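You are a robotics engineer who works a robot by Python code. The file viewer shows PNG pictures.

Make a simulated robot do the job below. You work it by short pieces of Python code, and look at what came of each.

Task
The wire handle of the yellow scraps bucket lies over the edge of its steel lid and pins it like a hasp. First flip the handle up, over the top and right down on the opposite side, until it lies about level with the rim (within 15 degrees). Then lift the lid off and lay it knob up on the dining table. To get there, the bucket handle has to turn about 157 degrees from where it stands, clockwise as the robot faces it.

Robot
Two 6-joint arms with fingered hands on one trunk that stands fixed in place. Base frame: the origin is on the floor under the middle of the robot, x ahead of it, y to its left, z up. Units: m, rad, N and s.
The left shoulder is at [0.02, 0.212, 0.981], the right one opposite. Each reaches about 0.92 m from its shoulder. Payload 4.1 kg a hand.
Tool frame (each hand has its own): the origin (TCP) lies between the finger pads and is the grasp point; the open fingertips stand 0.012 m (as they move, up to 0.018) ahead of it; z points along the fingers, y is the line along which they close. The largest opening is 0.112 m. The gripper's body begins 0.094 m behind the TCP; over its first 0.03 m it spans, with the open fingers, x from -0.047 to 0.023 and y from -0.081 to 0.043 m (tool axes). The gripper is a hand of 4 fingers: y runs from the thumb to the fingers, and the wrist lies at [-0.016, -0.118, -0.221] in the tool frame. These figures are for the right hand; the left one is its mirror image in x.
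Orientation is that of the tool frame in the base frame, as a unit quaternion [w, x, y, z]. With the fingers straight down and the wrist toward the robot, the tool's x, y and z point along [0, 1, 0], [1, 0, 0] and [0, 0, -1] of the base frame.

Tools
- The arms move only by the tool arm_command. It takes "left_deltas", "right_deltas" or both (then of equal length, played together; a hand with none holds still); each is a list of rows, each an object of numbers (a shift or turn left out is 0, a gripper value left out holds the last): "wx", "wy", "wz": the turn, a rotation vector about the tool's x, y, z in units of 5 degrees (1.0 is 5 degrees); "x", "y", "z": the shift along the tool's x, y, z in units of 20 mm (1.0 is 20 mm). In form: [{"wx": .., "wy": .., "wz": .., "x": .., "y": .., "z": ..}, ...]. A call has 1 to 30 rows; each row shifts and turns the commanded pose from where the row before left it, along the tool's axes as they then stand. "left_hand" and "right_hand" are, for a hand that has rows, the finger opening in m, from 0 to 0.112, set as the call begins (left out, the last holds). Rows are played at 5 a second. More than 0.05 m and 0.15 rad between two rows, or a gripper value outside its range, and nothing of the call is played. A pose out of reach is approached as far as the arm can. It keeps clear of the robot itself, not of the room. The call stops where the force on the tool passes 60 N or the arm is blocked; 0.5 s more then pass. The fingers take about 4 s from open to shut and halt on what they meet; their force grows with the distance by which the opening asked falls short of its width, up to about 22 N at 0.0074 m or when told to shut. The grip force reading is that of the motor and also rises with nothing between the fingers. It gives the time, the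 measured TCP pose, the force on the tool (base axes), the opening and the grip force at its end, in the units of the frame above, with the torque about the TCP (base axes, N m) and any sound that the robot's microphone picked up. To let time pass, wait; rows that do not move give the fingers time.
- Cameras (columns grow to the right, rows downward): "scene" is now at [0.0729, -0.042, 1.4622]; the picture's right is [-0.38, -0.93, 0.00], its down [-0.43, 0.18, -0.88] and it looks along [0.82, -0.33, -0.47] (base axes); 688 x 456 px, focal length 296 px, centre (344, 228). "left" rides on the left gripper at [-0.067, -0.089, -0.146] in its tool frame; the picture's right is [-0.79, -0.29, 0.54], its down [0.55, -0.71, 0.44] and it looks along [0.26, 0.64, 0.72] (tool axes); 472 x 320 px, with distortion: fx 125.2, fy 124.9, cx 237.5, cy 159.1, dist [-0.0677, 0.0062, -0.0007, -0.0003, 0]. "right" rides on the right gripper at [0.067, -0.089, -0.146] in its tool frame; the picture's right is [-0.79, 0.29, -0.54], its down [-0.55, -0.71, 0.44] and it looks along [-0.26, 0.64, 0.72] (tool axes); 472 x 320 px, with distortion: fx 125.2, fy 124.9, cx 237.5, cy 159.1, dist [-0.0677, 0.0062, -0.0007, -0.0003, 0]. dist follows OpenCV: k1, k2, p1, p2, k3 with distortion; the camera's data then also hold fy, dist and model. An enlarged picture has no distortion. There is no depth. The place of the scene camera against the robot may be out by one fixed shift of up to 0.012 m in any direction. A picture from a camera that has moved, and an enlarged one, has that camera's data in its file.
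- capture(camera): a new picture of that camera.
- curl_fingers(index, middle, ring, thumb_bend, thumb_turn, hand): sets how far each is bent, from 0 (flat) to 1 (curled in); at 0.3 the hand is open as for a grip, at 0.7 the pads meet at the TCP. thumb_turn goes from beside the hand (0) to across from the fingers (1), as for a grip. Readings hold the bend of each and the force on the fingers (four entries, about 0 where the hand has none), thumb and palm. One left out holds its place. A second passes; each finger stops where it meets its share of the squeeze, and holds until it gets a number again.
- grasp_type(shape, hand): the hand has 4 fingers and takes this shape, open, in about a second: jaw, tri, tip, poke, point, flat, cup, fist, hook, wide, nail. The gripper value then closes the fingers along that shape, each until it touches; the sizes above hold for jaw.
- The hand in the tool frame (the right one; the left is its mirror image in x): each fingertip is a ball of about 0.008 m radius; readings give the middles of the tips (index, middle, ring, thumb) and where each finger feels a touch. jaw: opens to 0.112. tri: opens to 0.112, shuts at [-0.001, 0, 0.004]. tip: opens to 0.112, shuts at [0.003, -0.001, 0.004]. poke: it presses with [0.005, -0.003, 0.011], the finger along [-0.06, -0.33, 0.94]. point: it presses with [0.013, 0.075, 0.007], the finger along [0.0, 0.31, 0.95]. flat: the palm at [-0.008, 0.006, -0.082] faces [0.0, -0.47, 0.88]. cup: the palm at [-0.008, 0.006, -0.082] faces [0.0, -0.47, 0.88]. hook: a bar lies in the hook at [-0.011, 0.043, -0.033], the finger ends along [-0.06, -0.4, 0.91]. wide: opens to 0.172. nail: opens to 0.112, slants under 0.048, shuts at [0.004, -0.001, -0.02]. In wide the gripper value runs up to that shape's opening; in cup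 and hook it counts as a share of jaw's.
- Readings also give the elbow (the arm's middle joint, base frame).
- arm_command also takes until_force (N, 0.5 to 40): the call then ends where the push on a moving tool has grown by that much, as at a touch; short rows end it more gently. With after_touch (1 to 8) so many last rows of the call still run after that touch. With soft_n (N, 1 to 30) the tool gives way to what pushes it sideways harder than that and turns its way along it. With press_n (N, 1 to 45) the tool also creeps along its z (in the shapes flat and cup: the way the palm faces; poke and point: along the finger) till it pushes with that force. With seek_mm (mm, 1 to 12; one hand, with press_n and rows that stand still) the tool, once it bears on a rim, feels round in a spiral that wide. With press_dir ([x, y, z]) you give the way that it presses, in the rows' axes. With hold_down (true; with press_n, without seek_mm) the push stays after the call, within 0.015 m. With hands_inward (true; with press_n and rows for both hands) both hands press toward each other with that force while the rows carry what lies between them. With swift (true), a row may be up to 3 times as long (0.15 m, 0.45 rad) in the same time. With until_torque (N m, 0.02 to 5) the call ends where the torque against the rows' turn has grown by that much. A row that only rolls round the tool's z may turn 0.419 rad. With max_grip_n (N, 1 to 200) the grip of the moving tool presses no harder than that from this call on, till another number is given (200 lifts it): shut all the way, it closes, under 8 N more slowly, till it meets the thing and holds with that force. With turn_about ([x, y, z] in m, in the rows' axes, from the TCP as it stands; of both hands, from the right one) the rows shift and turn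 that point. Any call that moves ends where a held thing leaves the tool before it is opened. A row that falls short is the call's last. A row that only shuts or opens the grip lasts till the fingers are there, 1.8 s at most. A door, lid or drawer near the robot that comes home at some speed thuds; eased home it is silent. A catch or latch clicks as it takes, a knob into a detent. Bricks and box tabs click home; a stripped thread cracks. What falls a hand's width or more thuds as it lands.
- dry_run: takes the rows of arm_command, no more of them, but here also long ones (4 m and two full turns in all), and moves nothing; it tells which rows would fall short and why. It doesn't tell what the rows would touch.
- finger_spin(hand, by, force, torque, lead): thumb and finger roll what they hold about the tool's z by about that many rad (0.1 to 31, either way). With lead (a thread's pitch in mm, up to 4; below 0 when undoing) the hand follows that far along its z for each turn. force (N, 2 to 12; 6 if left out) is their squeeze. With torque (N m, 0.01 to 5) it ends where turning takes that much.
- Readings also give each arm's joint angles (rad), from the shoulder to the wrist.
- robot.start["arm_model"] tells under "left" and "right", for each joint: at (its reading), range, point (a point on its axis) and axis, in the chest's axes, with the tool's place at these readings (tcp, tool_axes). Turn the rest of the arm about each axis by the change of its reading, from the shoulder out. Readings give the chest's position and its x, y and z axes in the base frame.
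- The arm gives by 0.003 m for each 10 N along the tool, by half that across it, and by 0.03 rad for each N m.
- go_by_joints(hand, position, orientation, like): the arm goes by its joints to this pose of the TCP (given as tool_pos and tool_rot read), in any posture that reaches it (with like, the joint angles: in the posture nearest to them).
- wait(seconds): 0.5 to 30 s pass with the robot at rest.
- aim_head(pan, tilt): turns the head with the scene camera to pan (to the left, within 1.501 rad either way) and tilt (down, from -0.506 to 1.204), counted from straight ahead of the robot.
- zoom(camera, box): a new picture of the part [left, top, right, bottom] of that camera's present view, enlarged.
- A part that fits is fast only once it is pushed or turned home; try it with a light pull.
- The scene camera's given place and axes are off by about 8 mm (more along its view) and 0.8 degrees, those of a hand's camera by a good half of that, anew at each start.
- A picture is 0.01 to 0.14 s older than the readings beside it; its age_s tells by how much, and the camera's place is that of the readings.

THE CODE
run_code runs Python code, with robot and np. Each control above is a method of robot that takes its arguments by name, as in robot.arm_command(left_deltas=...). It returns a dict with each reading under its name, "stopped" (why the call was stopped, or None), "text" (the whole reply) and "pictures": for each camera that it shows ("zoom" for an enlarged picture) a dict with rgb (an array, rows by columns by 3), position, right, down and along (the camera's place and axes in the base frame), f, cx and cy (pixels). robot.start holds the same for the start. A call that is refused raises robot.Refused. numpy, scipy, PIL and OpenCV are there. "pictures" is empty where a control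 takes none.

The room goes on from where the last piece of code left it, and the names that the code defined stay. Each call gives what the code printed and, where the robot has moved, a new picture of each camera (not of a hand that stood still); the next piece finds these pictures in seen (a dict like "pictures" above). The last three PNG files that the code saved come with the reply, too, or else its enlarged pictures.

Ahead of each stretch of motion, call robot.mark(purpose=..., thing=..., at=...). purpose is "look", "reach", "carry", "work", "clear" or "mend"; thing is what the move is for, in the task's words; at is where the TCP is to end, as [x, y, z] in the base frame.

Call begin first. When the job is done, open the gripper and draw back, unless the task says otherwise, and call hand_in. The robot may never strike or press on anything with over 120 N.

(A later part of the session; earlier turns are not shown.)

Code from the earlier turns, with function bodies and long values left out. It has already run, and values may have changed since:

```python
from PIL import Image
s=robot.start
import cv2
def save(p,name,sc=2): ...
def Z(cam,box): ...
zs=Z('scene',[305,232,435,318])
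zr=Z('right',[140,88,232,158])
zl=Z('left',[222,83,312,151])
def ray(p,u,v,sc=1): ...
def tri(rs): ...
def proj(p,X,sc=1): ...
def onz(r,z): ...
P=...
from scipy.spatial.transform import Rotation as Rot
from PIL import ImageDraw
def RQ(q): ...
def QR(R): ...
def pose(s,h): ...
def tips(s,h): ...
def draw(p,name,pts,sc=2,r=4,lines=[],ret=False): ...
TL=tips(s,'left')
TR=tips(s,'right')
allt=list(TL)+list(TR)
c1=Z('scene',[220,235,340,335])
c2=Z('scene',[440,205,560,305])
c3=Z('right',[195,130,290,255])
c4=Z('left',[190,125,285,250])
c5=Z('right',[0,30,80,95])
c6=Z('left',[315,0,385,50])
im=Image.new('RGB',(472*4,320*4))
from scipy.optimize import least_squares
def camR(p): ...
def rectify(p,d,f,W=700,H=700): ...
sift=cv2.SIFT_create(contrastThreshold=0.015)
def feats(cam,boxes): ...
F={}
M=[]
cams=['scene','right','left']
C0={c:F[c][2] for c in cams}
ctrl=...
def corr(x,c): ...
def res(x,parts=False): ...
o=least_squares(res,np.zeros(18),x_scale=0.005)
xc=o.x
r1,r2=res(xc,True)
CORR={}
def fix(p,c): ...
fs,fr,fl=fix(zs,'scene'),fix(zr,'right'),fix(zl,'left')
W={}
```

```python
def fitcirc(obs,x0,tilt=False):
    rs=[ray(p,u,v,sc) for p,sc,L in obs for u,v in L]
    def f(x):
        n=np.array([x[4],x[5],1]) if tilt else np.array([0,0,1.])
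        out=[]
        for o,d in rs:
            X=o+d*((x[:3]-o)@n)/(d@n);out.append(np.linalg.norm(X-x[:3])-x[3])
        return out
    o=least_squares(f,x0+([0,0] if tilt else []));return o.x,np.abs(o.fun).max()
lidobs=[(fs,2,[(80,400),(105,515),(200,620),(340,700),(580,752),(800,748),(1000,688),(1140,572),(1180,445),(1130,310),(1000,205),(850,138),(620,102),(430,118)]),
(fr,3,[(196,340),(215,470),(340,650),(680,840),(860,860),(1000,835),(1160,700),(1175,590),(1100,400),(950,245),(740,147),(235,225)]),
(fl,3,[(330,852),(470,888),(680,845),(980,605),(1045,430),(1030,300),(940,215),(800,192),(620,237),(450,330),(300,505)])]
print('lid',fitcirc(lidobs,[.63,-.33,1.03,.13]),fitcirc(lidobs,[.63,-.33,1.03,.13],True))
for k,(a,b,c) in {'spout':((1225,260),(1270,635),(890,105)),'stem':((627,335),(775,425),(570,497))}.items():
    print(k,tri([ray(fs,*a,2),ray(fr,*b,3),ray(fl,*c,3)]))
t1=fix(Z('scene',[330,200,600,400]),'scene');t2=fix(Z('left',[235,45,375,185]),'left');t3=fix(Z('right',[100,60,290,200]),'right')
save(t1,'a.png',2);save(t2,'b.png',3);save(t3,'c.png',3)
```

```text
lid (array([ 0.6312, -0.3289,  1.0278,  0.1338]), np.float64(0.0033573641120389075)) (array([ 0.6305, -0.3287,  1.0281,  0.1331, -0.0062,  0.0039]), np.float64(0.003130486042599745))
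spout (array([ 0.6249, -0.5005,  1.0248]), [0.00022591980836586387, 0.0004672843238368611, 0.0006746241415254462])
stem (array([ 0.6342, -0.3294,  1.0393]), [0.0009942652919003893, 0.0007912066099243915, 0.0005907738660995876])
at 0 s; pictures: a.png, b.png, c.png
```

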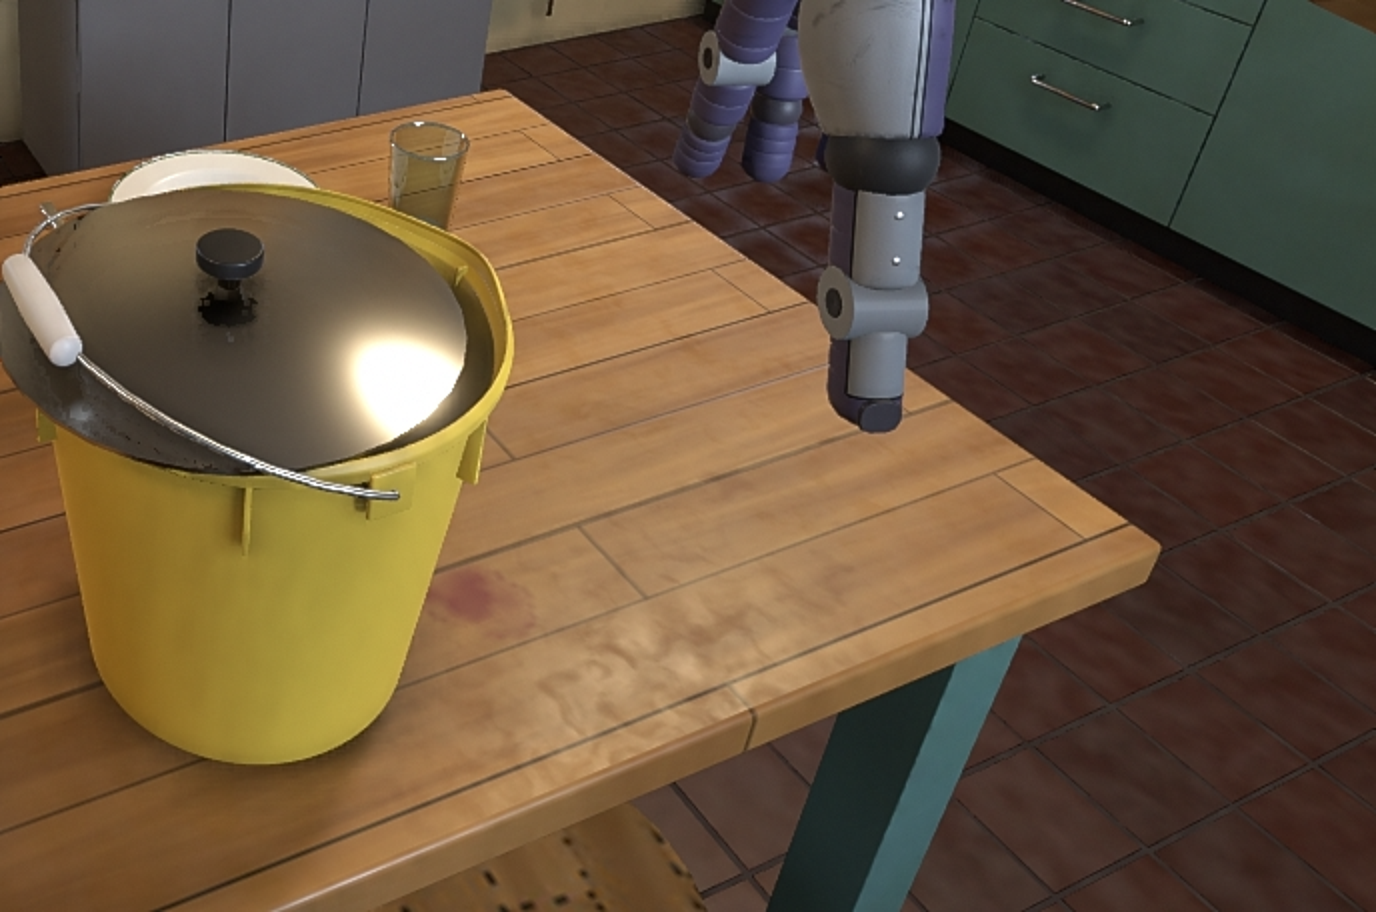

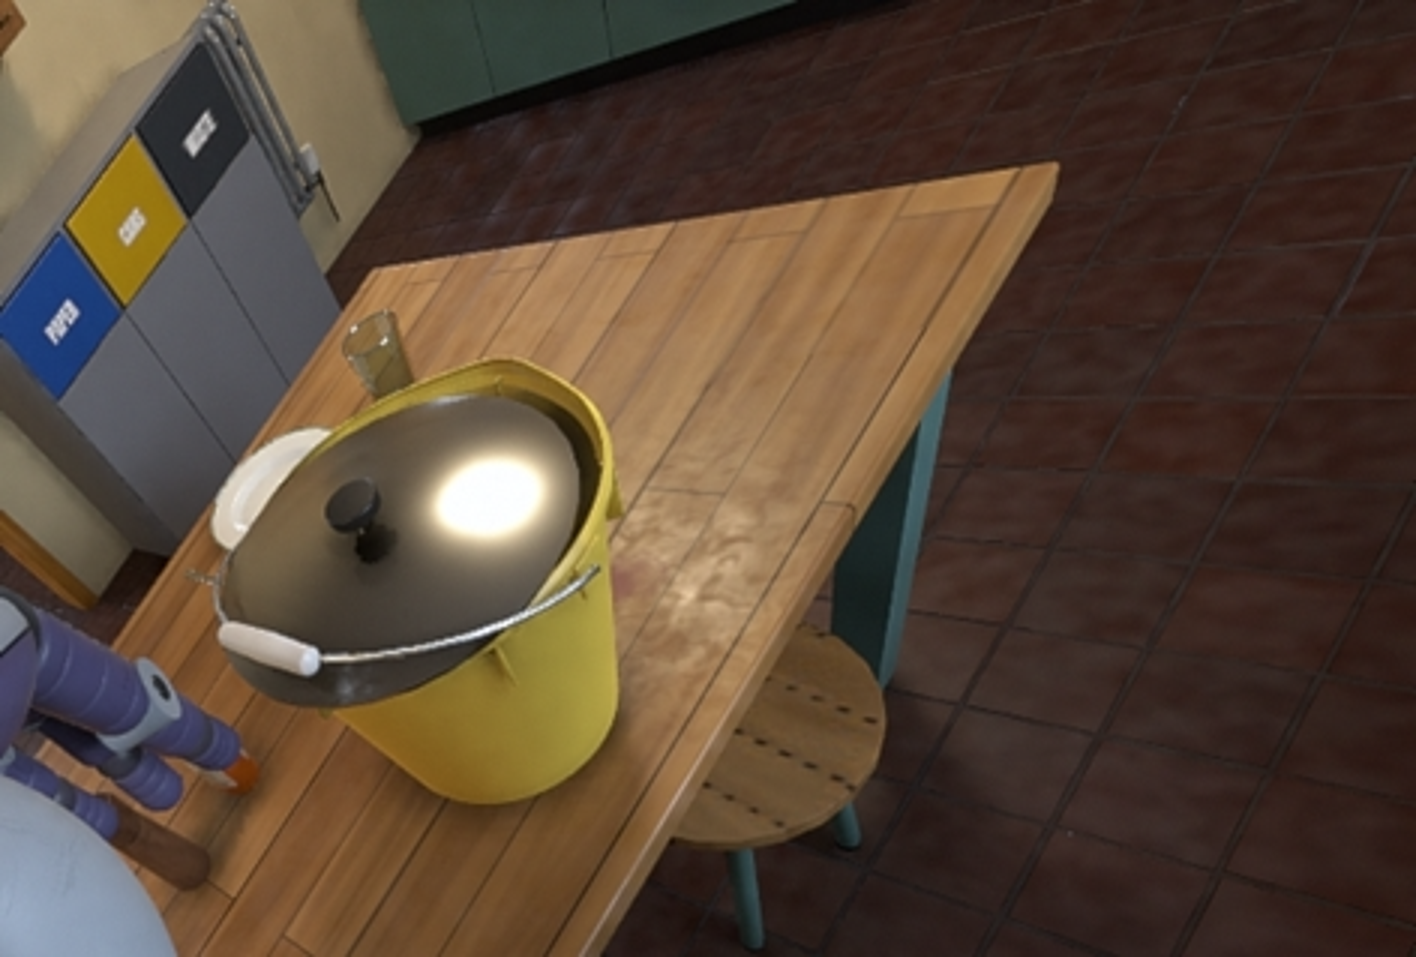

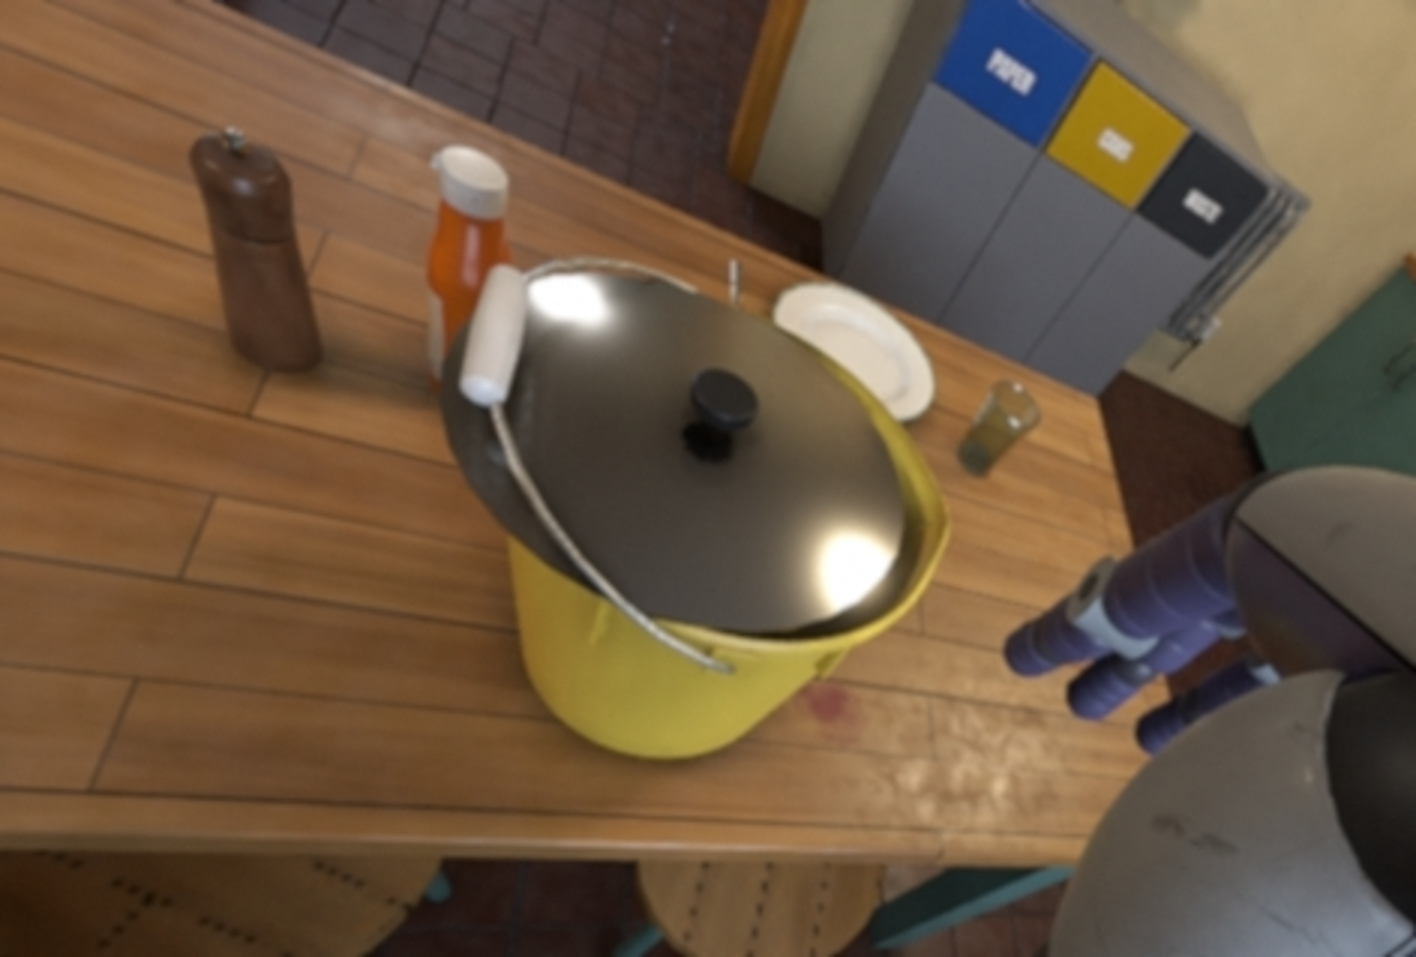

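```python
print(tri([ray(t1,1160,545,2),ray(t2,1057,163,3)]))
print(tri([ray(t1,645,598,2),ray(t2,723,494,3),ray(t3,935,762,3)]))
print(tri([ray(t1,579,524,2),ray(t2,646,489,3),ray(t3,930,697,3)]))
print(tri([ray(t1,998,474,2),ray(t2,900,216,3)]))
ZT=0.76
print('mill',onz(ray(t3,275,345,3),ZT),'edge',onz(ray(t3,100,830,3),ZT),onz(ray(t3,900,845,3),ZT),'ketchup',onz(ray(fix(c1,'scene'),795,620,2),ZT),'glass',onz(ray(t3,977,460,3),ZT), 'glass2',onz(ray(fix(s['pictures']['scene'],'scene'),107,398),ZT))
print('base',fitcirc([(t1,2,[(95,670),(150,738),(260,765),(350,738),(398,680)]),(t2,3,[(430,785),(490,803),(560,780),(615,725)]),(t3,3,[(530,690),(590,743),(670,758),(740,738)])],[.63,-.35,.76,.1]))
print('stain',onz(ray(t1,475,595,2),ZT))
AM=s['arm_model'];CH=np.array([0,0,0.981])
def fk(h,q):
    m=AM[h];R=np.eye(3);t=np.zeros(3);pts=[]
    for i in range(7):
        a=np.array(m['axis'][i]);p=np.array(m['point'][i]);pts.append(R@p+t+CH)
        Ri=Rot.from_rotvec(a*(q[i]-m['at'][i])).as_matrix()
        t=R@(p-Ri@p)+t;R=R@Ri
    return R@np.array(m['tcp'])+t+CH,R@np.array(m['tool_axes']).T,np.array(pts)
def ik(h,p,R,q0):
    idx=[0,1,3,4,5,6];rg=np.array(AM[h]['range'])[idx]
    def f(x):
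        q=np.zeros(7);q[idx]=x;pp,RR,_=fk(h,q);return np.r_[pp-p,0.3*Rot.from_matrix(R.T@RR).as_rotvec()]
    o=least_squares(f,np.clip(np.array(q0)[idx],rg[:,0]+1e-4,rg[:,1]-1e-4),bounds=(rg[:,0],rg[:,1]));q=np.zeros(7);q[idx]=o.x;return q,np.linalg.norm(o.fun)
HC=np.array([0.630,-0.3512,1.0066]);HR=0.1445
def hp(th,r=HR): t=np.radians(th);return HC+r*np.array([0,np.cos(t),np.sin(t)])
def hR(psi,phi):
    a,f=np.radians([psi,phi]);y=np.array([0,np.sin(a),-np.cos(a)]);z=np.array([np.sin(f),-np.cos(f)*np.cos(a),-np.cos(f)*np.sin(a)])
    return np.stack([np.cross(y,z),y,z],1)
for phi in (20,30,40,50):
    q=np.array(s['right_joint angles']);print('phi',phi)
    p0,R0=pose(s,'right');rv=Rot.from_matrix(R0.T@hR(65,phi)).as_rotvec()
    for u in np.linspace(0,1,6): q,e=ik('right',p0+(hp(22)-p0)*u,R0@Rot.from_rotvec(rv*u).as_matrix(),q)
    for u in np.linspace(0,1,7):
        th=22+156*u;psi=65+85*u
        q,e=ik('right',hp(th),hR(psi,phi),q);pts=fk('right',q)[2];print(round(th),round(psi),q.round(2),round(e,4),pts[3].round(2),pts[5].round(2))
```

```text
(array([ 0.4513, -0.9977,  0.7618]), [5.621010799796612e-05, 5.621010799813528e-05])
(array([ 0.5502, -0.6184,  0.7639]), [0.0011429976014891393, 0.0018703790552065242, 0.0025763152298498267])
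(array([ 0.6228, -0.6197,  0.7644]), [0.0010859202041779833, 0.0011753520643899764, 0.0007302612600309629])
(array([ 0.5453, -0.9511,  0.7665]), [0.000670549853007589, 0.0006705498530079376])
mill [ 0.8583 -0.0511  0.76  ] edge [ 0.4565 -0.0621  0.76  ] [ 0.4603 -0.5741  0.76  ] ketchup [ 0.8716 -0.1757  0.76  ] glass [ 1.008  -0.7346  0.76  ] glass2 [0.7084 0.3275 0.76  ]
base (array([ 0.6254, -0.3497,  0.7714,  0.1023]), np.float64(0.0038448985640644195))
stain [ 0.5998 -0.5136  0.76  ]
phi 20
22 65 [-0.27  0.73  0.    0.81 -0.18  1.37 -1.51] 0.0 [ 0.28 -0.23  1.24] [ 0.57 -0.23  1.3 ]
48 79 [-0.14  0.86  0.    0.21  0.09  1.76 -1.6 ] 0.0088 [ 0.32 -0.25  1.2 ] [ 0.56 -0.33  1.34]
74 93 [ 0.05  0.81  0.    0.14  0.39  1.82 -1.61] 0.0351 [ 0.31 -0.31  1.19] [ 0.53 -0.43  1.33]
100 108 [ 0.28  0.82  0.    0.08  0.73  1.87 -1.6 ] 0.0578 [ 0.31 -0.37  1.17] [ 0.51 -0.53  1.29]
126 122 [ 0.49  0.9   0.    0.03  1.04  1.89 -1.58] 0.0746 [ 0.3  -0.42  1.12] [ 0.49 -0.6   1.22]
152 136 [ 0.65  1.02  0.    0.03  1.3   1.89 -1.57] 0.0841 [ 0.29 -0.46  1.07] [ 0.48 -0.66  1.12]
178 150 [ 0.74  1.17  0.    0.03  1.52  1.9  -1.57] 0.0855 [ 0.28 -0.48  1.  ] [ 0.48 -0.68  1.01]
phi 30
22 65 [-0.27  0.57  0.    1.14 -0.2   1.05 -1.58] 0.0 [ 0.24 -0.25  1.28] [ 0.53 -0.24  1.29]
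48 79 [-0.13  0.6   0.    0.76  0.11  1.34 -1.73] 0.0 [ 0.26 -0.28  1.26] [ 0.53 -0.33  1.33]
74 93 [ 0.07  0.8   0.    0.14  0.42  1.75 -1.71] 0.0069 [ 0.31 -0.31  1.19] [ 0.53 -0.44  1.33]
100 108 [ 0.3   0.82  0.    0.07  0.75  1.8  -1.7 ] 0.0296 [ 0.3  -0.37  1.17] [ 0.5  -0.53  1.29]
126 122 [ 0.51  0.9   0.    0.03  1.07  1.82 -1.67] 0.0463 [ 0.29 -0.43  1.12] [ 0.49 -0.61  1.21]
152 136 [ 0.66  1.02  0.    0.03  1.32  1.82 -1.67] 0.0557 [ 0.28 -0.46  1.06] [ 0.48 -0.66  1.12]
178 150 [ 0.76  1.17  0.    0.03  1.54  1.82 -1.66] 0.0571 [ 0.28 -0.48  1.  ] [ 0.48 -0.68  1.01]
phi 40
22 65 [-0.26  0.46  0.    1.39 -0.2   0.78 -1.67] 0.0 [ 0.21 -0.27  1.3 ] [ 0.5  -0.25  1.27]
48 79 [-0.12  0.46  0.    1.08  0.16  1.04 -1.89] 0.0 [ 0.22 -0.3   1.29] [ 0.5  -0.34  1.31]
74 93 [ 0.09  0.54  0.    0.71  0.47  1.35 -1.97] 0.0 [ 0.24 -0.33  1.26] [ 0.5  -0.44  1.32]
100 108 [ 0.32  0.82  0.    0.07  0.8   1.74 -1.79] 0.0013 [ 0.3  -0.38  1.16] [ 0.5  -0.54  1.28]
126 122 [ 0.53  0.9   0.    0.03  1.11  1.75 -1.77] 0.018 [ 0.29 -0.43  1.12] [ 0.48 -0.62  1.21]
152 136 [ 0.68  1.03  0.    0.03  1.36  1.75 -1.76] 0.0273 [ 0.28 -0.47  1.06] [ 0.47 -0.67  1.11]
178 150 [ 0.77  1.18  0.    0.03  1.56  1.76 -1.76] 0.0286 [ 0.28 -0.48  1.  ] [ 0.47 -0.69  1.  ]
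phi 50
22 65 [-0.24  0.38  0.    1.58 -0.17  0.53 -1.8 ] 0.0 [ 0.19 -0.29  1.31] [ 0.47 -0.26  1.25]
48 79 [-0.1   0.36  0.    1.29  0.27  0.81 -2.1 ] 0.0 [ 0.19 -0.31  1.3 ] [ 0.47 -0.34  1.29]
74 93 [ 0.12  0.41  0.    1.    0.59  1.11 -2.21] 0.0 [ 0.2  -0.34  1.28] [ 0.47 -0.44  1.29]
100 108 [ 0.35  0.55  0.    0.71  0.88  1.38 -2.19] 0.0 [ 0.23 -0.39  1.24] [ 0.47 -0.54  1.26]
126 122 [ 0.55  0.75  0.    0.43  1.15  1.57 -2.09] 0.0 [ 0.26 -0.43  1.16] [ 0.47 -0.62  1.19]
152 136 [ 0.7   1.01  0.    0.12  1.4   1.68 -1.92] 0.0 [ 0.28 -0.47  1.07] [ 0.47 -0.67  1.1 ]
178 150 [ 0.78  1.2   0.    0.03  1.61  1.69 -1.86] 0.0005 [ 0.28 -0.49  0.99] [ 0.47 -0.69  0.99]
at 0 s; pictures: none, as the robot has not moved
```

```python
def rows(p0,R0,path):
    out=[]
    for p,R in path:
        d=R0.T@(p-p0)/0.02;w=np.degrees(Rot.from_matrix(R0.T@R).as_rotvec())/5
        out.append(dict(x=float(d[0]),y=float(d[1]),z=float(d[2]),wx=float(w[0]),wy=float(w[1]),wz=float(w[2])));p0,R0=p,R
    return out
def slerp(R0,R1,u): return R0@Rot.from_rotvec(u*Rot.from_matrix(R0.T@R1).as_rotvec()).as_matrix()
def ease(n,a=0.25):
    t=(np.arange(n)+0.5)/n;v=np.minimum(1,np.minimum(t,1-t)/a);return np.cumsum(v)/v.sum()
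def bez(Ps,u):
    Ps=[np.array(x,float) for x in Ps]
    while len(Ps)>1: Ps=[a+(b-a)*u for a,b in zip(Ps,Ps[1:])]
    return Ps[0]
def mx(r): return max(np.linalg.norm([a['x'],a['y'],a['z']])*.02 for a in r),max(np.radians(5*np.linalg.norm([a['wx'],a['wy'],a['wz']])) for a in r)
def show(r,h='right'):
    print('stopped',r['stopped'],'t',r['time']);print({k[len(h)+1:]:v for k,v in r.items() if k.startswith(h)})
    print([l for l in r['text'].split('\n') if not l.startswith(('left_','right_','chest','head','time'))])
PHI=50;PS0=72;PS1=135
def rad(psi): a=np.radians(psi);return np.array([0,np.cos(a),np.sin(a)])
Rg=hR(PS0,PHI);pg=hp(21.7)+[0.003,0,0]
pre=pg+0.035*rad(PS0)+[-0.02,0,0]
p0,R0=pose(s,'right')
path=[(bez([p0,[0.47,-0.28,1.24],pre+0.05*rad(PS0)+[-0.04,0,0],pre],u),slerp(R0,Rg,u)) for u in ease(22)]
q=np.array(s['right_joint angles'])
for p,R in path[::3]:
    q,e=ik('right',p,R,q);pts=fk('right',q)[2];print(p,q.round(2),round(e,4),pts[3].round(2),pts[5].round(2))
r1=rows(p0,R0,path);print(mx(r1));print(robot.dry_run(right_deltas=r1)['text'])
arc=[(hp(21.7+153*u),hR(PS0+(PS1-PS0)*u,PHI)) for u in np.linspace(0,1,12)]
print(robot.dry_run(right_deltas=rows(p0,R0,path[1::2]+arc))['text'])
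for p,R in arc:
    q,e=ik('right',p,R,q);pts=fk('right',q)[2];print(p,q.round(2),round(e,4),pts[3].round(2),pts[5].round(2))
```

```text
[ 0.3095 -0.3474  1.2579] [-0.65 -0.28  0.    1.68 -0.86  1.6   0.95] 0.0 [-0.04 -0.38  1.31] [ 0.2  -0.3   1.48]
[ 0.3484 -0.33    1.2516] [-0.62 -0.23  0.    1.7  -0.88  1.45  0.82] 0.0 [-0.02 -0.37  1.32] [ 0.22 -0.29  1.47]
[ 0.4211 -0.2934  1.2302] [-0.55 -0.12  0.    1.76 -0.9   1.13  0.54] 0.0 [ 0.01 -0.34  1.33] [ 0.28 -0.26  1.43]
[ 0.4869 -0.2568  1.1985] [-0.48 -0.02  0.    1.82 -0.92  0.82  0.22] 0.0 [ 0.05 -0.33  1.34] [ 0.32 -0.24  1.39]
[ 0.5405 -0.2269  1.1624] [-0.4   0.09  0.    1.83 -0.83  0.56 -0.22] 0.0 [ 0.08 -0.31  1.34] [ 0.37 -0.24  1.34]
[ 0.5819 -0.2083  1.1266] [-0.34  0.2   0.    1.74 -0.47  0.45 -0.96] 0.0 [ 0.12 -0.3   1.33] [ 0.41 -0.24  1.31]
[ 0.6066 -0.2046  1.1007] [-0.28  0.29  0.    1.58 -0.09  0.55 -1.67] 0.0 [ 0.16 -0.29  1.32] [ 0.44 -0.26  1.28]
[ 0.613  -0.2061  1.0933] [-0.25  0.32  0.    1.53  0.    0.61 -1.88] 0.0 [ 0.17 -0.29  1.31] [ 0.45 -0.27  1.28]
(np.float64(0.029976377760052714), np.float64(0.14073163636835617))
every row is in reach
right fingertips at the last pose, as now bent (base frame): [[0.608, -0.15, 1.063], [0.622, -0.143, 1.08], [0.634, -0.137, 1.099], [0.614, -0.267, 1.112]]
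every row is in reach
right fingertips at the last pose, as now bent (base frame): [[0.624, -0.442, 1.056], [0.639, -0.454, 1.069], [0.651, -0.468, 1.083], [0.63, -0.539, 0.973]]
[ 0.63   -0.2169  1.06  ] [-0.19  0.38  0.    1.52  0.07  0.56 -1.98] 0.0 [ 0.19 -0.29  1.3 ] [ 0.47 -0.28  1.24]
[ 0.63   -0.2337  1.0907] [-0.14  0.37  0.    1.39  0.23  0.7  -2.08] 0.0 [ 0.19 -0.31  1.3 ] [ 0.47 -0.32  1.27]
[ 0.63   -0.2574  1.1165] [-0.06  0.37  0.    1.25  0.37  0.85 -2.15] 0.0 [ 0.19 -0.32  1.3 ] [ 0.47 -0.36  1.28]
[ 0.63   -0.2866  1.1358] [ 0.04  0.39  0.    1.11  0.5   1.   -2.19] 0.0 [ 0.19 -0.33  1.29] [ 0.47 -0.4   1.29]
[ 0.63   -0.3195  1.1476] [ 0.15  0.43  0.    0.96  0.62  1.14 -2.21] 0.0 [ 0.21 -0.35  1.28] [ 0.47 -0.45  1.29]
[ 0.63   -0.3543  1.1511] [ 0.26  0.49  0.    0.81  0.74  1.28 -2.21] 0.0 [ 0.22 -0.37  1.26] [ 0.47 -0.5   1.28]
[ 0.63   -0.389   1.1461] [ 0.37  0.57  0.    0.66  0.86  1.41 -2.19] 0.0 [ 0.24 -0.39  1.23] [ 0.47 -0.55  1.26]
[ 0.63   -0.4214  1.1329] [ 0.47  0.67  0.    0.5   0.98  1.52 -2.14] 0.0 [ 0.25 -0.41  1.19] [ 0.47 -0.59  1.23]
[ 0.63   -0.4497  1.1123] [ 0.56  0.79  0.    0.33  1.1   1.61 -2.08] 0.0 [ 0.27 -0.44  1.15] [ 0.47 -0.63  1.19]
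[ 0.63   -0.4722  1.0856] [ 0.64  0.94  0.    0.11  1.21  1.68 -1.98] 0.0 [ 0.28 -0.46  1.09] [ 0.47 -0.66  1.15]
[ 0.63   -0.4877  1.0541] [ 0.69  1.04  0.    0.03  1.31  1.71 -1.95] 0.0022 [ 0.28 -0.47  1.05] [ 0.47 -0.68  1.1 ]
[ 0.63   -0.4951  1.0199] [ 0.74  1.11  0.    0.03  1.4   1.71 -1.96] 0.0025 [ 0.28 -0.48  1.02] [ 0.47 -0.69  1.05]
at 0 s; pictures: scene
```

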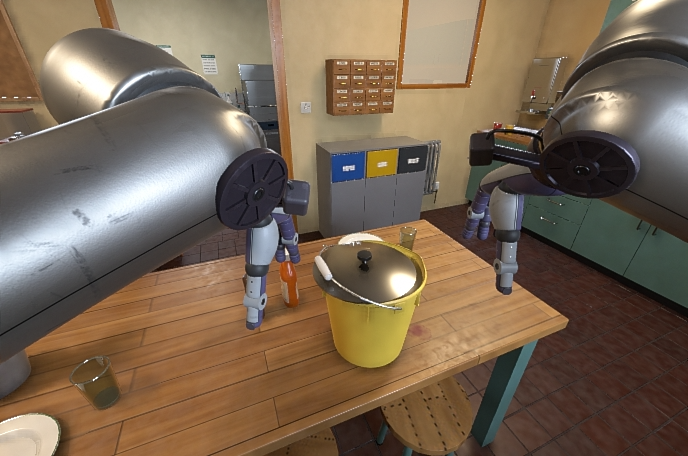

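```python
PHI=55;PS0=72;PS1=130
Rg=hR(PS0,PHI);pg=hp(21.7)
pre=pg+0.032*rad(PS0)+[-0.02,0,0]
robot.mark(purpose='reach',thing='wire handle of the yellow scraps bucket',at=list(map(float,pg)))
r=robot.grasp_type(shape='tip',hand='right');show(r)
p0,R0=pose(r,'right')
path=[(bez([p0,[0.47,-0.29,1.24],pre+0.05*rad(PS0)+[-0.04,-0.01,0],pre],u),slerp(R0,Rg,u)) for u in ease(23)]
r1=rows(p0,R0,path);print(mx(r1))
r=robot.arm_command(right_deltas=r1,right_hand=0.045);show(r);print(pre,Rot.from_matrix(Rg.T@pose(r,'right')[1]).as_rotvec())
CMD=path[-1]
```

```text
stopped None t 0.9
{'tool_pos': [0.3068, -0.3485, 1.2582], 'tool_rot': [0.001, 0.863, 0.505, 0.0], 'force': [-0.6, -0.1, -0.6], 'torque': [-0.01, 0.04, -0.02], 'grip_width': 0.1122, 'gripper_force': 0.0, 'shape': 'tip', 'bend': [0.3, 0.9, 0.89, 0.3, 0.97], 'finger forces': [0.1, 0.0, 0.1, 0.1, 0.0, 0.0], 'fingertips': [[0.0112, 0.0628, 0.0035], [-0.0106, -0.0153, -0.0336], [-0.0283, -0.0178, -0.0376], [0.0011, -0.0637, 0.0022]], 'joint angles': [-0.66, -0.288, 0.0, 1.674, -0.86, 1.614, 0.962], 'elbow': [-0.038, -0.3817, 1.3107]}
[]
(np.float64(0.027611342241248015), np.float64(0.13676824470577842))
stopped None t 5.8
{'tool_pos': [0.6095, -0.2064, 1.0904], 'tool_rot': [0.456, -0.07, 0.877, -0.137], 'force': [0.3, 0.3, -0.2], 'torque': [0.03, 0.03, -0.05], 'grip_width': 0.0448, 'gripper_force': 0.0, 'shape': 'tip', 'bend': [0.54, 0.91, 0.94, 0.54, 1.0], 'finger forces': [0.0, 0.0, 0.0, 0.1, 0.1, 0.0], 'fingertips': [[0.0082, 0.0293, 0.005], [-0.0109, -0.0159, -0.0351], [-0.0278, -0.0211, -0.0454], [0.0003, -0.0316, 0.0028]], 'joint angles': [-0.234, 0.281, 0.0, 1.627, 0.079, 0.483, -2.002], 'elbow': [0.1536, -0.302, 1.3175], "joints allow a turn about the tool's z of": [0.524, -0.873]}
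["right joints allow a turn about the tool's z of: [0.524, -0.873]"]
[ 0.61   -0.2071  1.0905] [-0.0013  0.0013  0.0056]
at 6 s; pictures: scene, right
```

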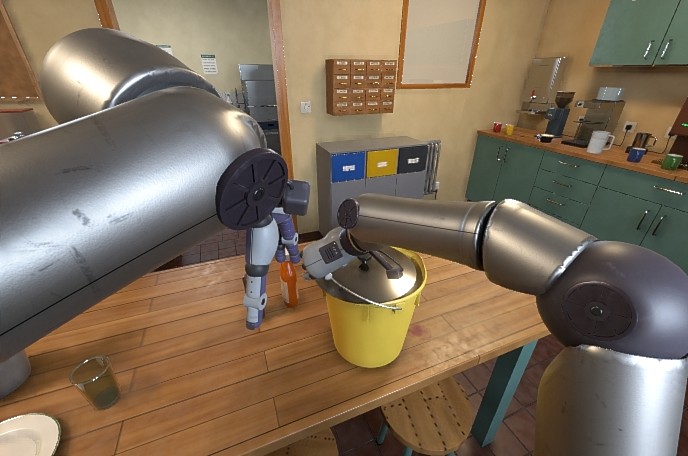

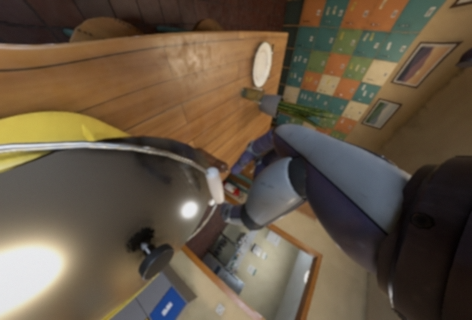

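```python
h1=fix(Z('right',[120,130,280,290]),'right');h2=fix(Z('left',[215,100,285,155]),'left')
T=tips(r,'right');print(T)
draw(h1,'a.png',[W['gn'],W['gf'],W['knob'],T[0],T[3]],3,0.008);draw(h2,'b.png',[W['gn'],W['gf'],W['knob']]+list(T),3,0.008)
```

```text
[[ 0.6089 -0.1814  1.0724]
 [ 0.587  -0.2127  1.1229]
 [ 0.5883 -0.2116  1.1433]
 [ 0.6116 -0.2371  1.0982]]
at 6 s; pictures: a.png, b.png
```

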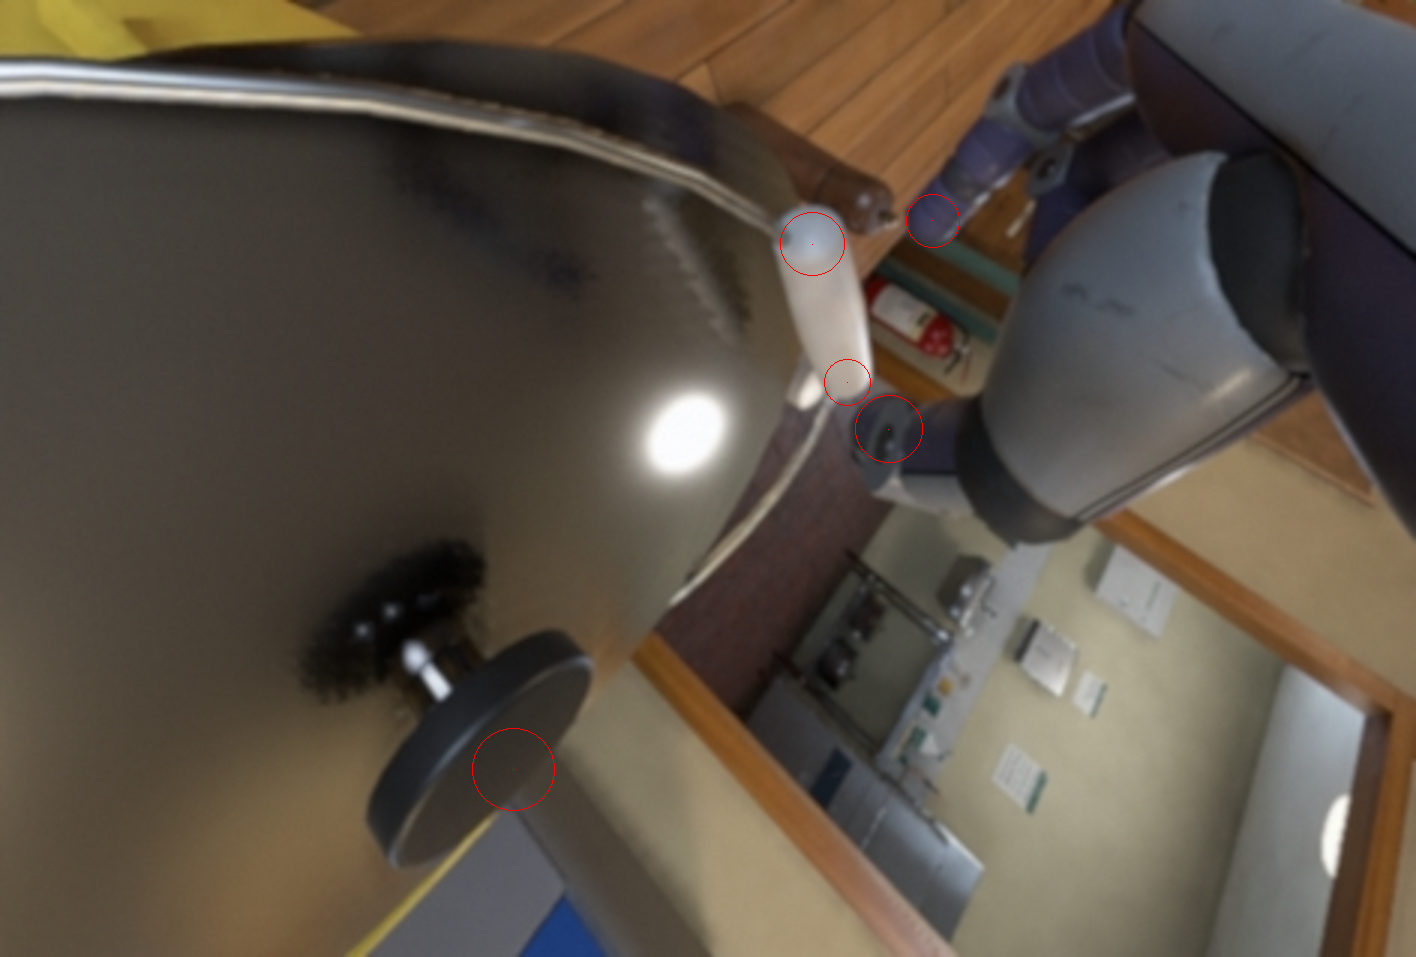

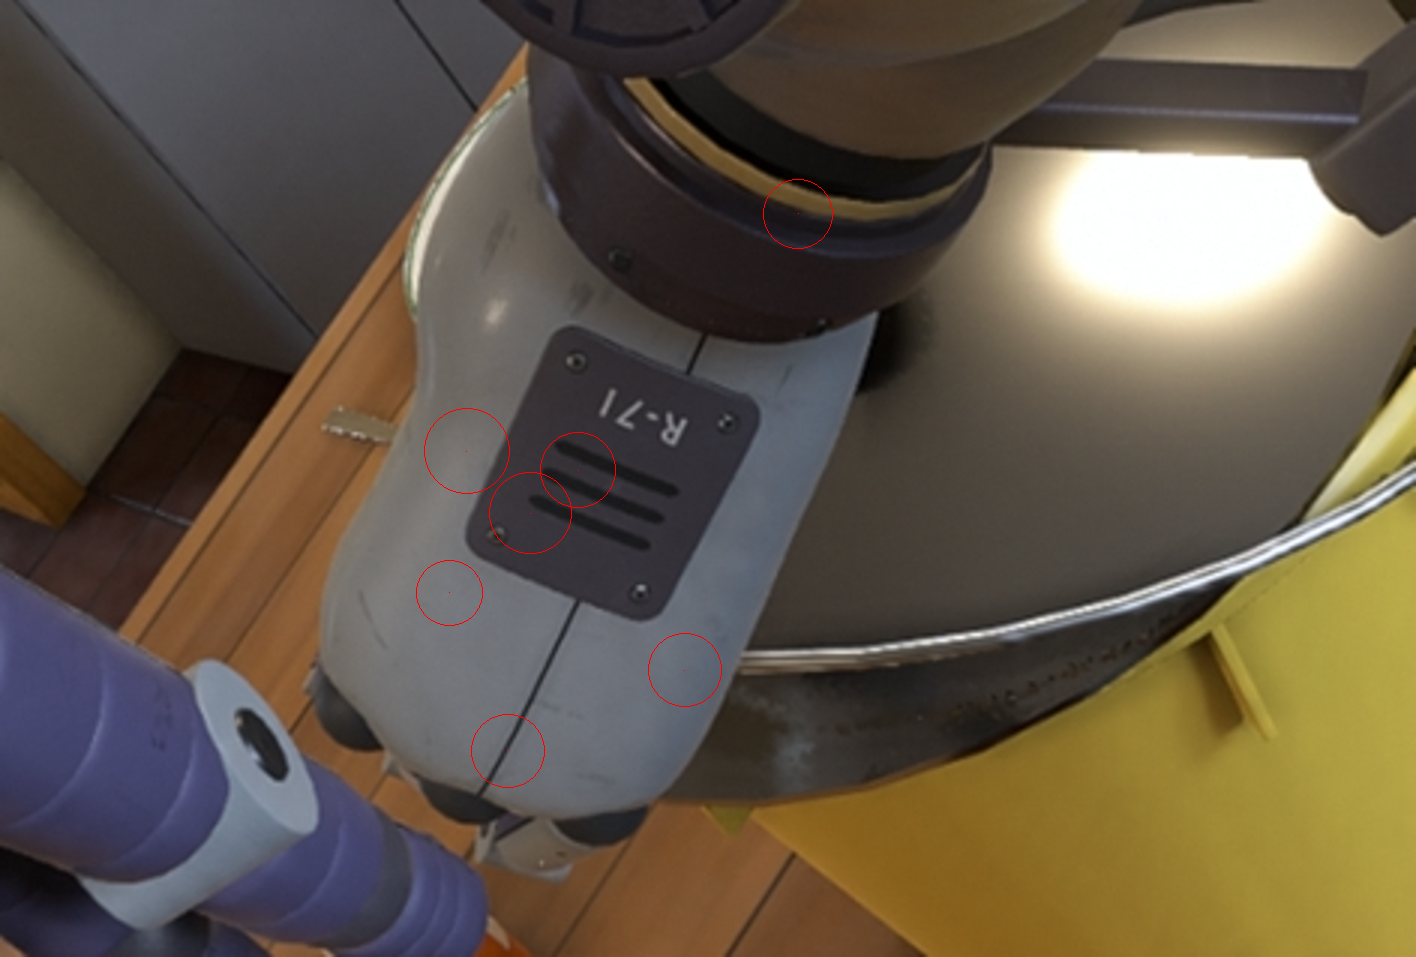

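```python
DEP=0.002
pg2=pg-DEP*rad(PS0)+0.0008*Rg[:,1]
path=[(CMD[0]+(pg2-CMD[0])*u,Rg) for u in ease(7)]
r=robot.arm_command(right_deltas=rows(*CMD,path),right_hand=0.036,until_force=4);show(r);print(pg2)
if r['stopped'] is None:
    CMD=path[-1]
    r=robot.arm_command(right_deltas=[{},{},{}],right_hand=0.0,max_grip_n=4);show(r)
T=tips(r,'right');print(T)
h1=fix(Z('right',[185,120,295,230]),'right');draw(h1,'a.png',[W['gn'],W['gf'],T[0],T[3]],3,0.008)
```

```text
stopped None t 8.1
{'tool_pos': [0.6285, -0.2178, 1.0572], 'tool_rot': [0.456, -0.07, 0.877, -0.137], 'force': [0.9, -1.1, 0.8], 'torque': [-0.02, 0.0, 0.03], 'grip_width': 0.0365, 'gripper_force': 0.0, 'shape': 'tip', 'bend': [0.57, 0.91, 0.94, 0.57, 1.0], 'finger forces': [0.0, 0.0, 0.1, 0.0, 0.0, 0.0], 'fingertips': [[0.0078, 0.0243, 0.0039], [-0.0109, -0.0159, -0.0351], [-0.0278, -0.0211, -0.0454], [0.0008, -0.0266, 0.0032]], 'joint angles': [-0.176, 0.349, 0.0, 1.6, 0.175, 0.447, -2.133], 'elbow': [0.178, -0.2992, 1.3097], "joints allow a turn about the tool's z of": [0.349, -1.047]}
["right joints allow a turn about the tool's z of: [0.349, -1.047]"]
[ 0.63   -0.2168  1.0579]
stopped None t 10.0
{'tool_pos': [0.6284, -0.2179, 1.057], 'tool_rot': [0.456, -0.07, 0.877, -0.137], 'force': [-0.3, 0.5, 0.3], 'mean force': [-0.36, 0.13, 0.11], 'torque': [-0.01, -0.01, 0.01], 'grip_width': 0.0121, 'gripper_force': 3.2, 'shape': 'tip', 'bend': [0.65, 0.95, 0.98, 0.66, 1.0], 'finger forces': [2.6, 0.0, 0.0, 0.0, 2.7, 0.0], 'fingertips': [[0.007, 0.0138, 0.0057], [-0.0115, -0.0192, -0.0429], [-0.0268, -0.0229, -0.0539], [-0.0001, -0.0156, 0.0031]], 'touch': [[0.0041, 0.0103, 0.0031], None, None, [-0.0015, -0.0091, 0.0032]], 'joint angles': [-0.176, 0.349, 0.0, 1.6, 0.175, 0.447, -2.133], 'elbow': [0.178, -0.2992,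 1.3097], "joints allow a turn about the tool's z of": [0.349, -1.047]}
["right joints allow a turn about the tool's z of: [0.349, -1.047]"]
[[ 0.6291 -0.2075  1.0442]
 [ 0.5999 -0.2258  1.0953]
 [ 0.5996 -0.2236  1.1143]
 [ 0.631  -0.2333  1.0601]]
at 10 s; pictures: scene, right, a.png
```

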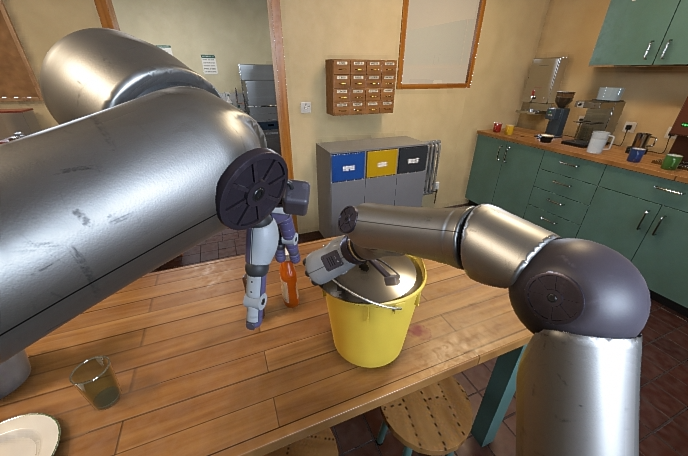

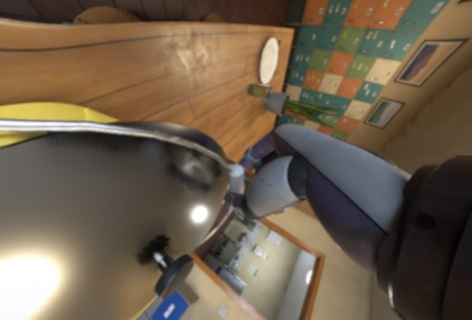

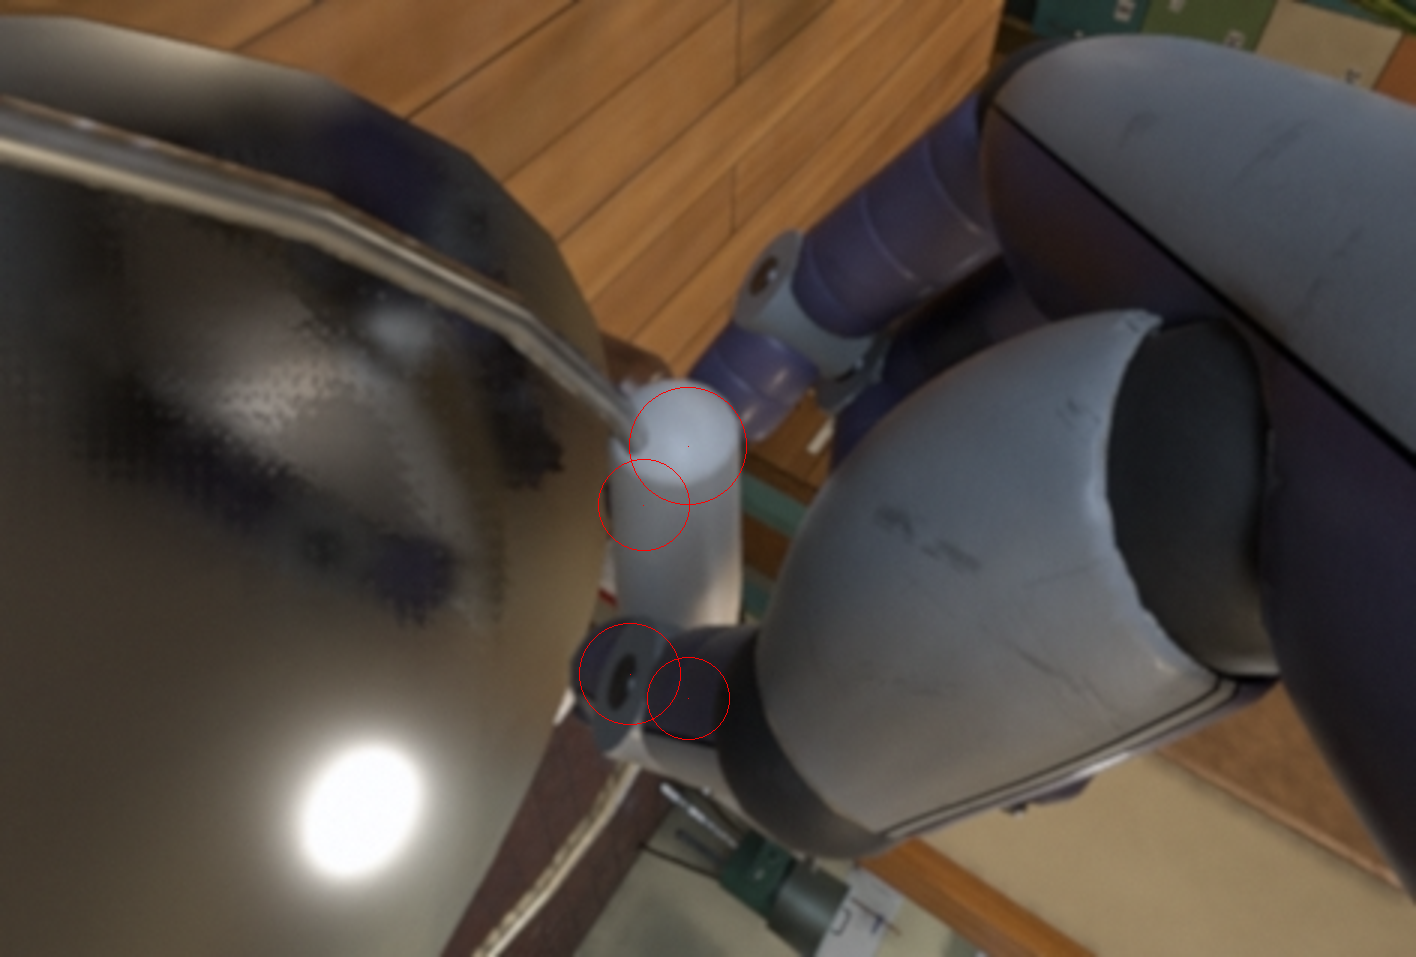

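```python
gt=Rg.T@(pg-CMD[0]+np.array([0,0.0005,0.0005]))
def arcpose(th):
    R=hR(PS0+(PS1-PS0)*(th-21.7)/(172-21.7),PHI);return hp(th)-R@gt,R
robot.mark(purpose='work',thing='wire handle of the yellow scraps bucket',at=list(map(float,arcpose(170)[0])))
path=[arcpose(21.7+(65-21.7)*u) for u in ease(11)]
r=robot.arm_command(right_deltas=rows(*CMD,path));show(r);CMD=path[-1];print(CMD[0])
if r['stopped'] is None and np.linalg.norm(r['right_force'])<3 and r['right_grip_width']>0.008:
    path=[arcpose(65+(155-65)*u) for u in ease(20,0.2)]
    r=robot.arm_command(right_deltas=rows(*CMD,path));show(r);CMD=path[-1];print(CMD[0])
T=tips(r,'right');print(T)
h1=fix(Z('right',[165,110,295,240]),'right');draw(h1,'a.png',[T[0],T[3]],3,0.008)
h2=fix(Z('scene',[305,215,465,321]),'scene');draw(h2,'b.png',[W['piv'],W['knob'],W['rib']],2,4)
h3=fix(Z('left',[222,70,322,151]),'left');draw(h3,'c.png',[W['piv'],W['knob'],W['rib']],3,4)
```

```text
stopped None t 12.5
{'tool_pos': [0.6304, -0.2893, 1.1359], 'tool_rot': [0.461, -0.006, 0.887, -0.011], 'force': [0.3, -0.9, -3.1], 'torque': [-0.01, 0.0, -0.02], 'grip_width': 0.0131, 'gripper_force': 4.0, 'shape': 'tip', 'bend': [0.68, 0.97, 1.0, 0.66, 1.0], 'finger forces': [2.0, 0.0, 0.0, 0.0, 3.6, 0.1], 'fingertips': [[0.007, 0.0111, 0.0036], [-0.0109, -0.019, -0.0473], [-0.0272, -0.024, -0.0574], [0.0013, -0.0143, 0.0026]], 'touch': [[0.0024, 0.0077, -0.0002], None, None, [-0.0015, -0.0075, 0.0009]], 'joint angles': [0.059, 0.347, 0.0, 1.201, 0.576, 0.911, -2.327], 'elbow': [0.1785, -0.3378, 1.2938], "joints allow a turn about the tool's z of": [1.222, -1.92]}
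["right joints allow a turn about the tool's z of: [1.222, -1.92]"]
[ 0.63   -0.2897  1.1349]
[[ 0.6293 -0.2784  1.1278]
 [ 0.598  -0.3074  1.1725]
 [ 0.5991 -0.3119  1.1917]
 [ 0.6318 -0.3037  1.1337]]
at 13 s; pictures: scene, right, a.png, b.png, c.png
```

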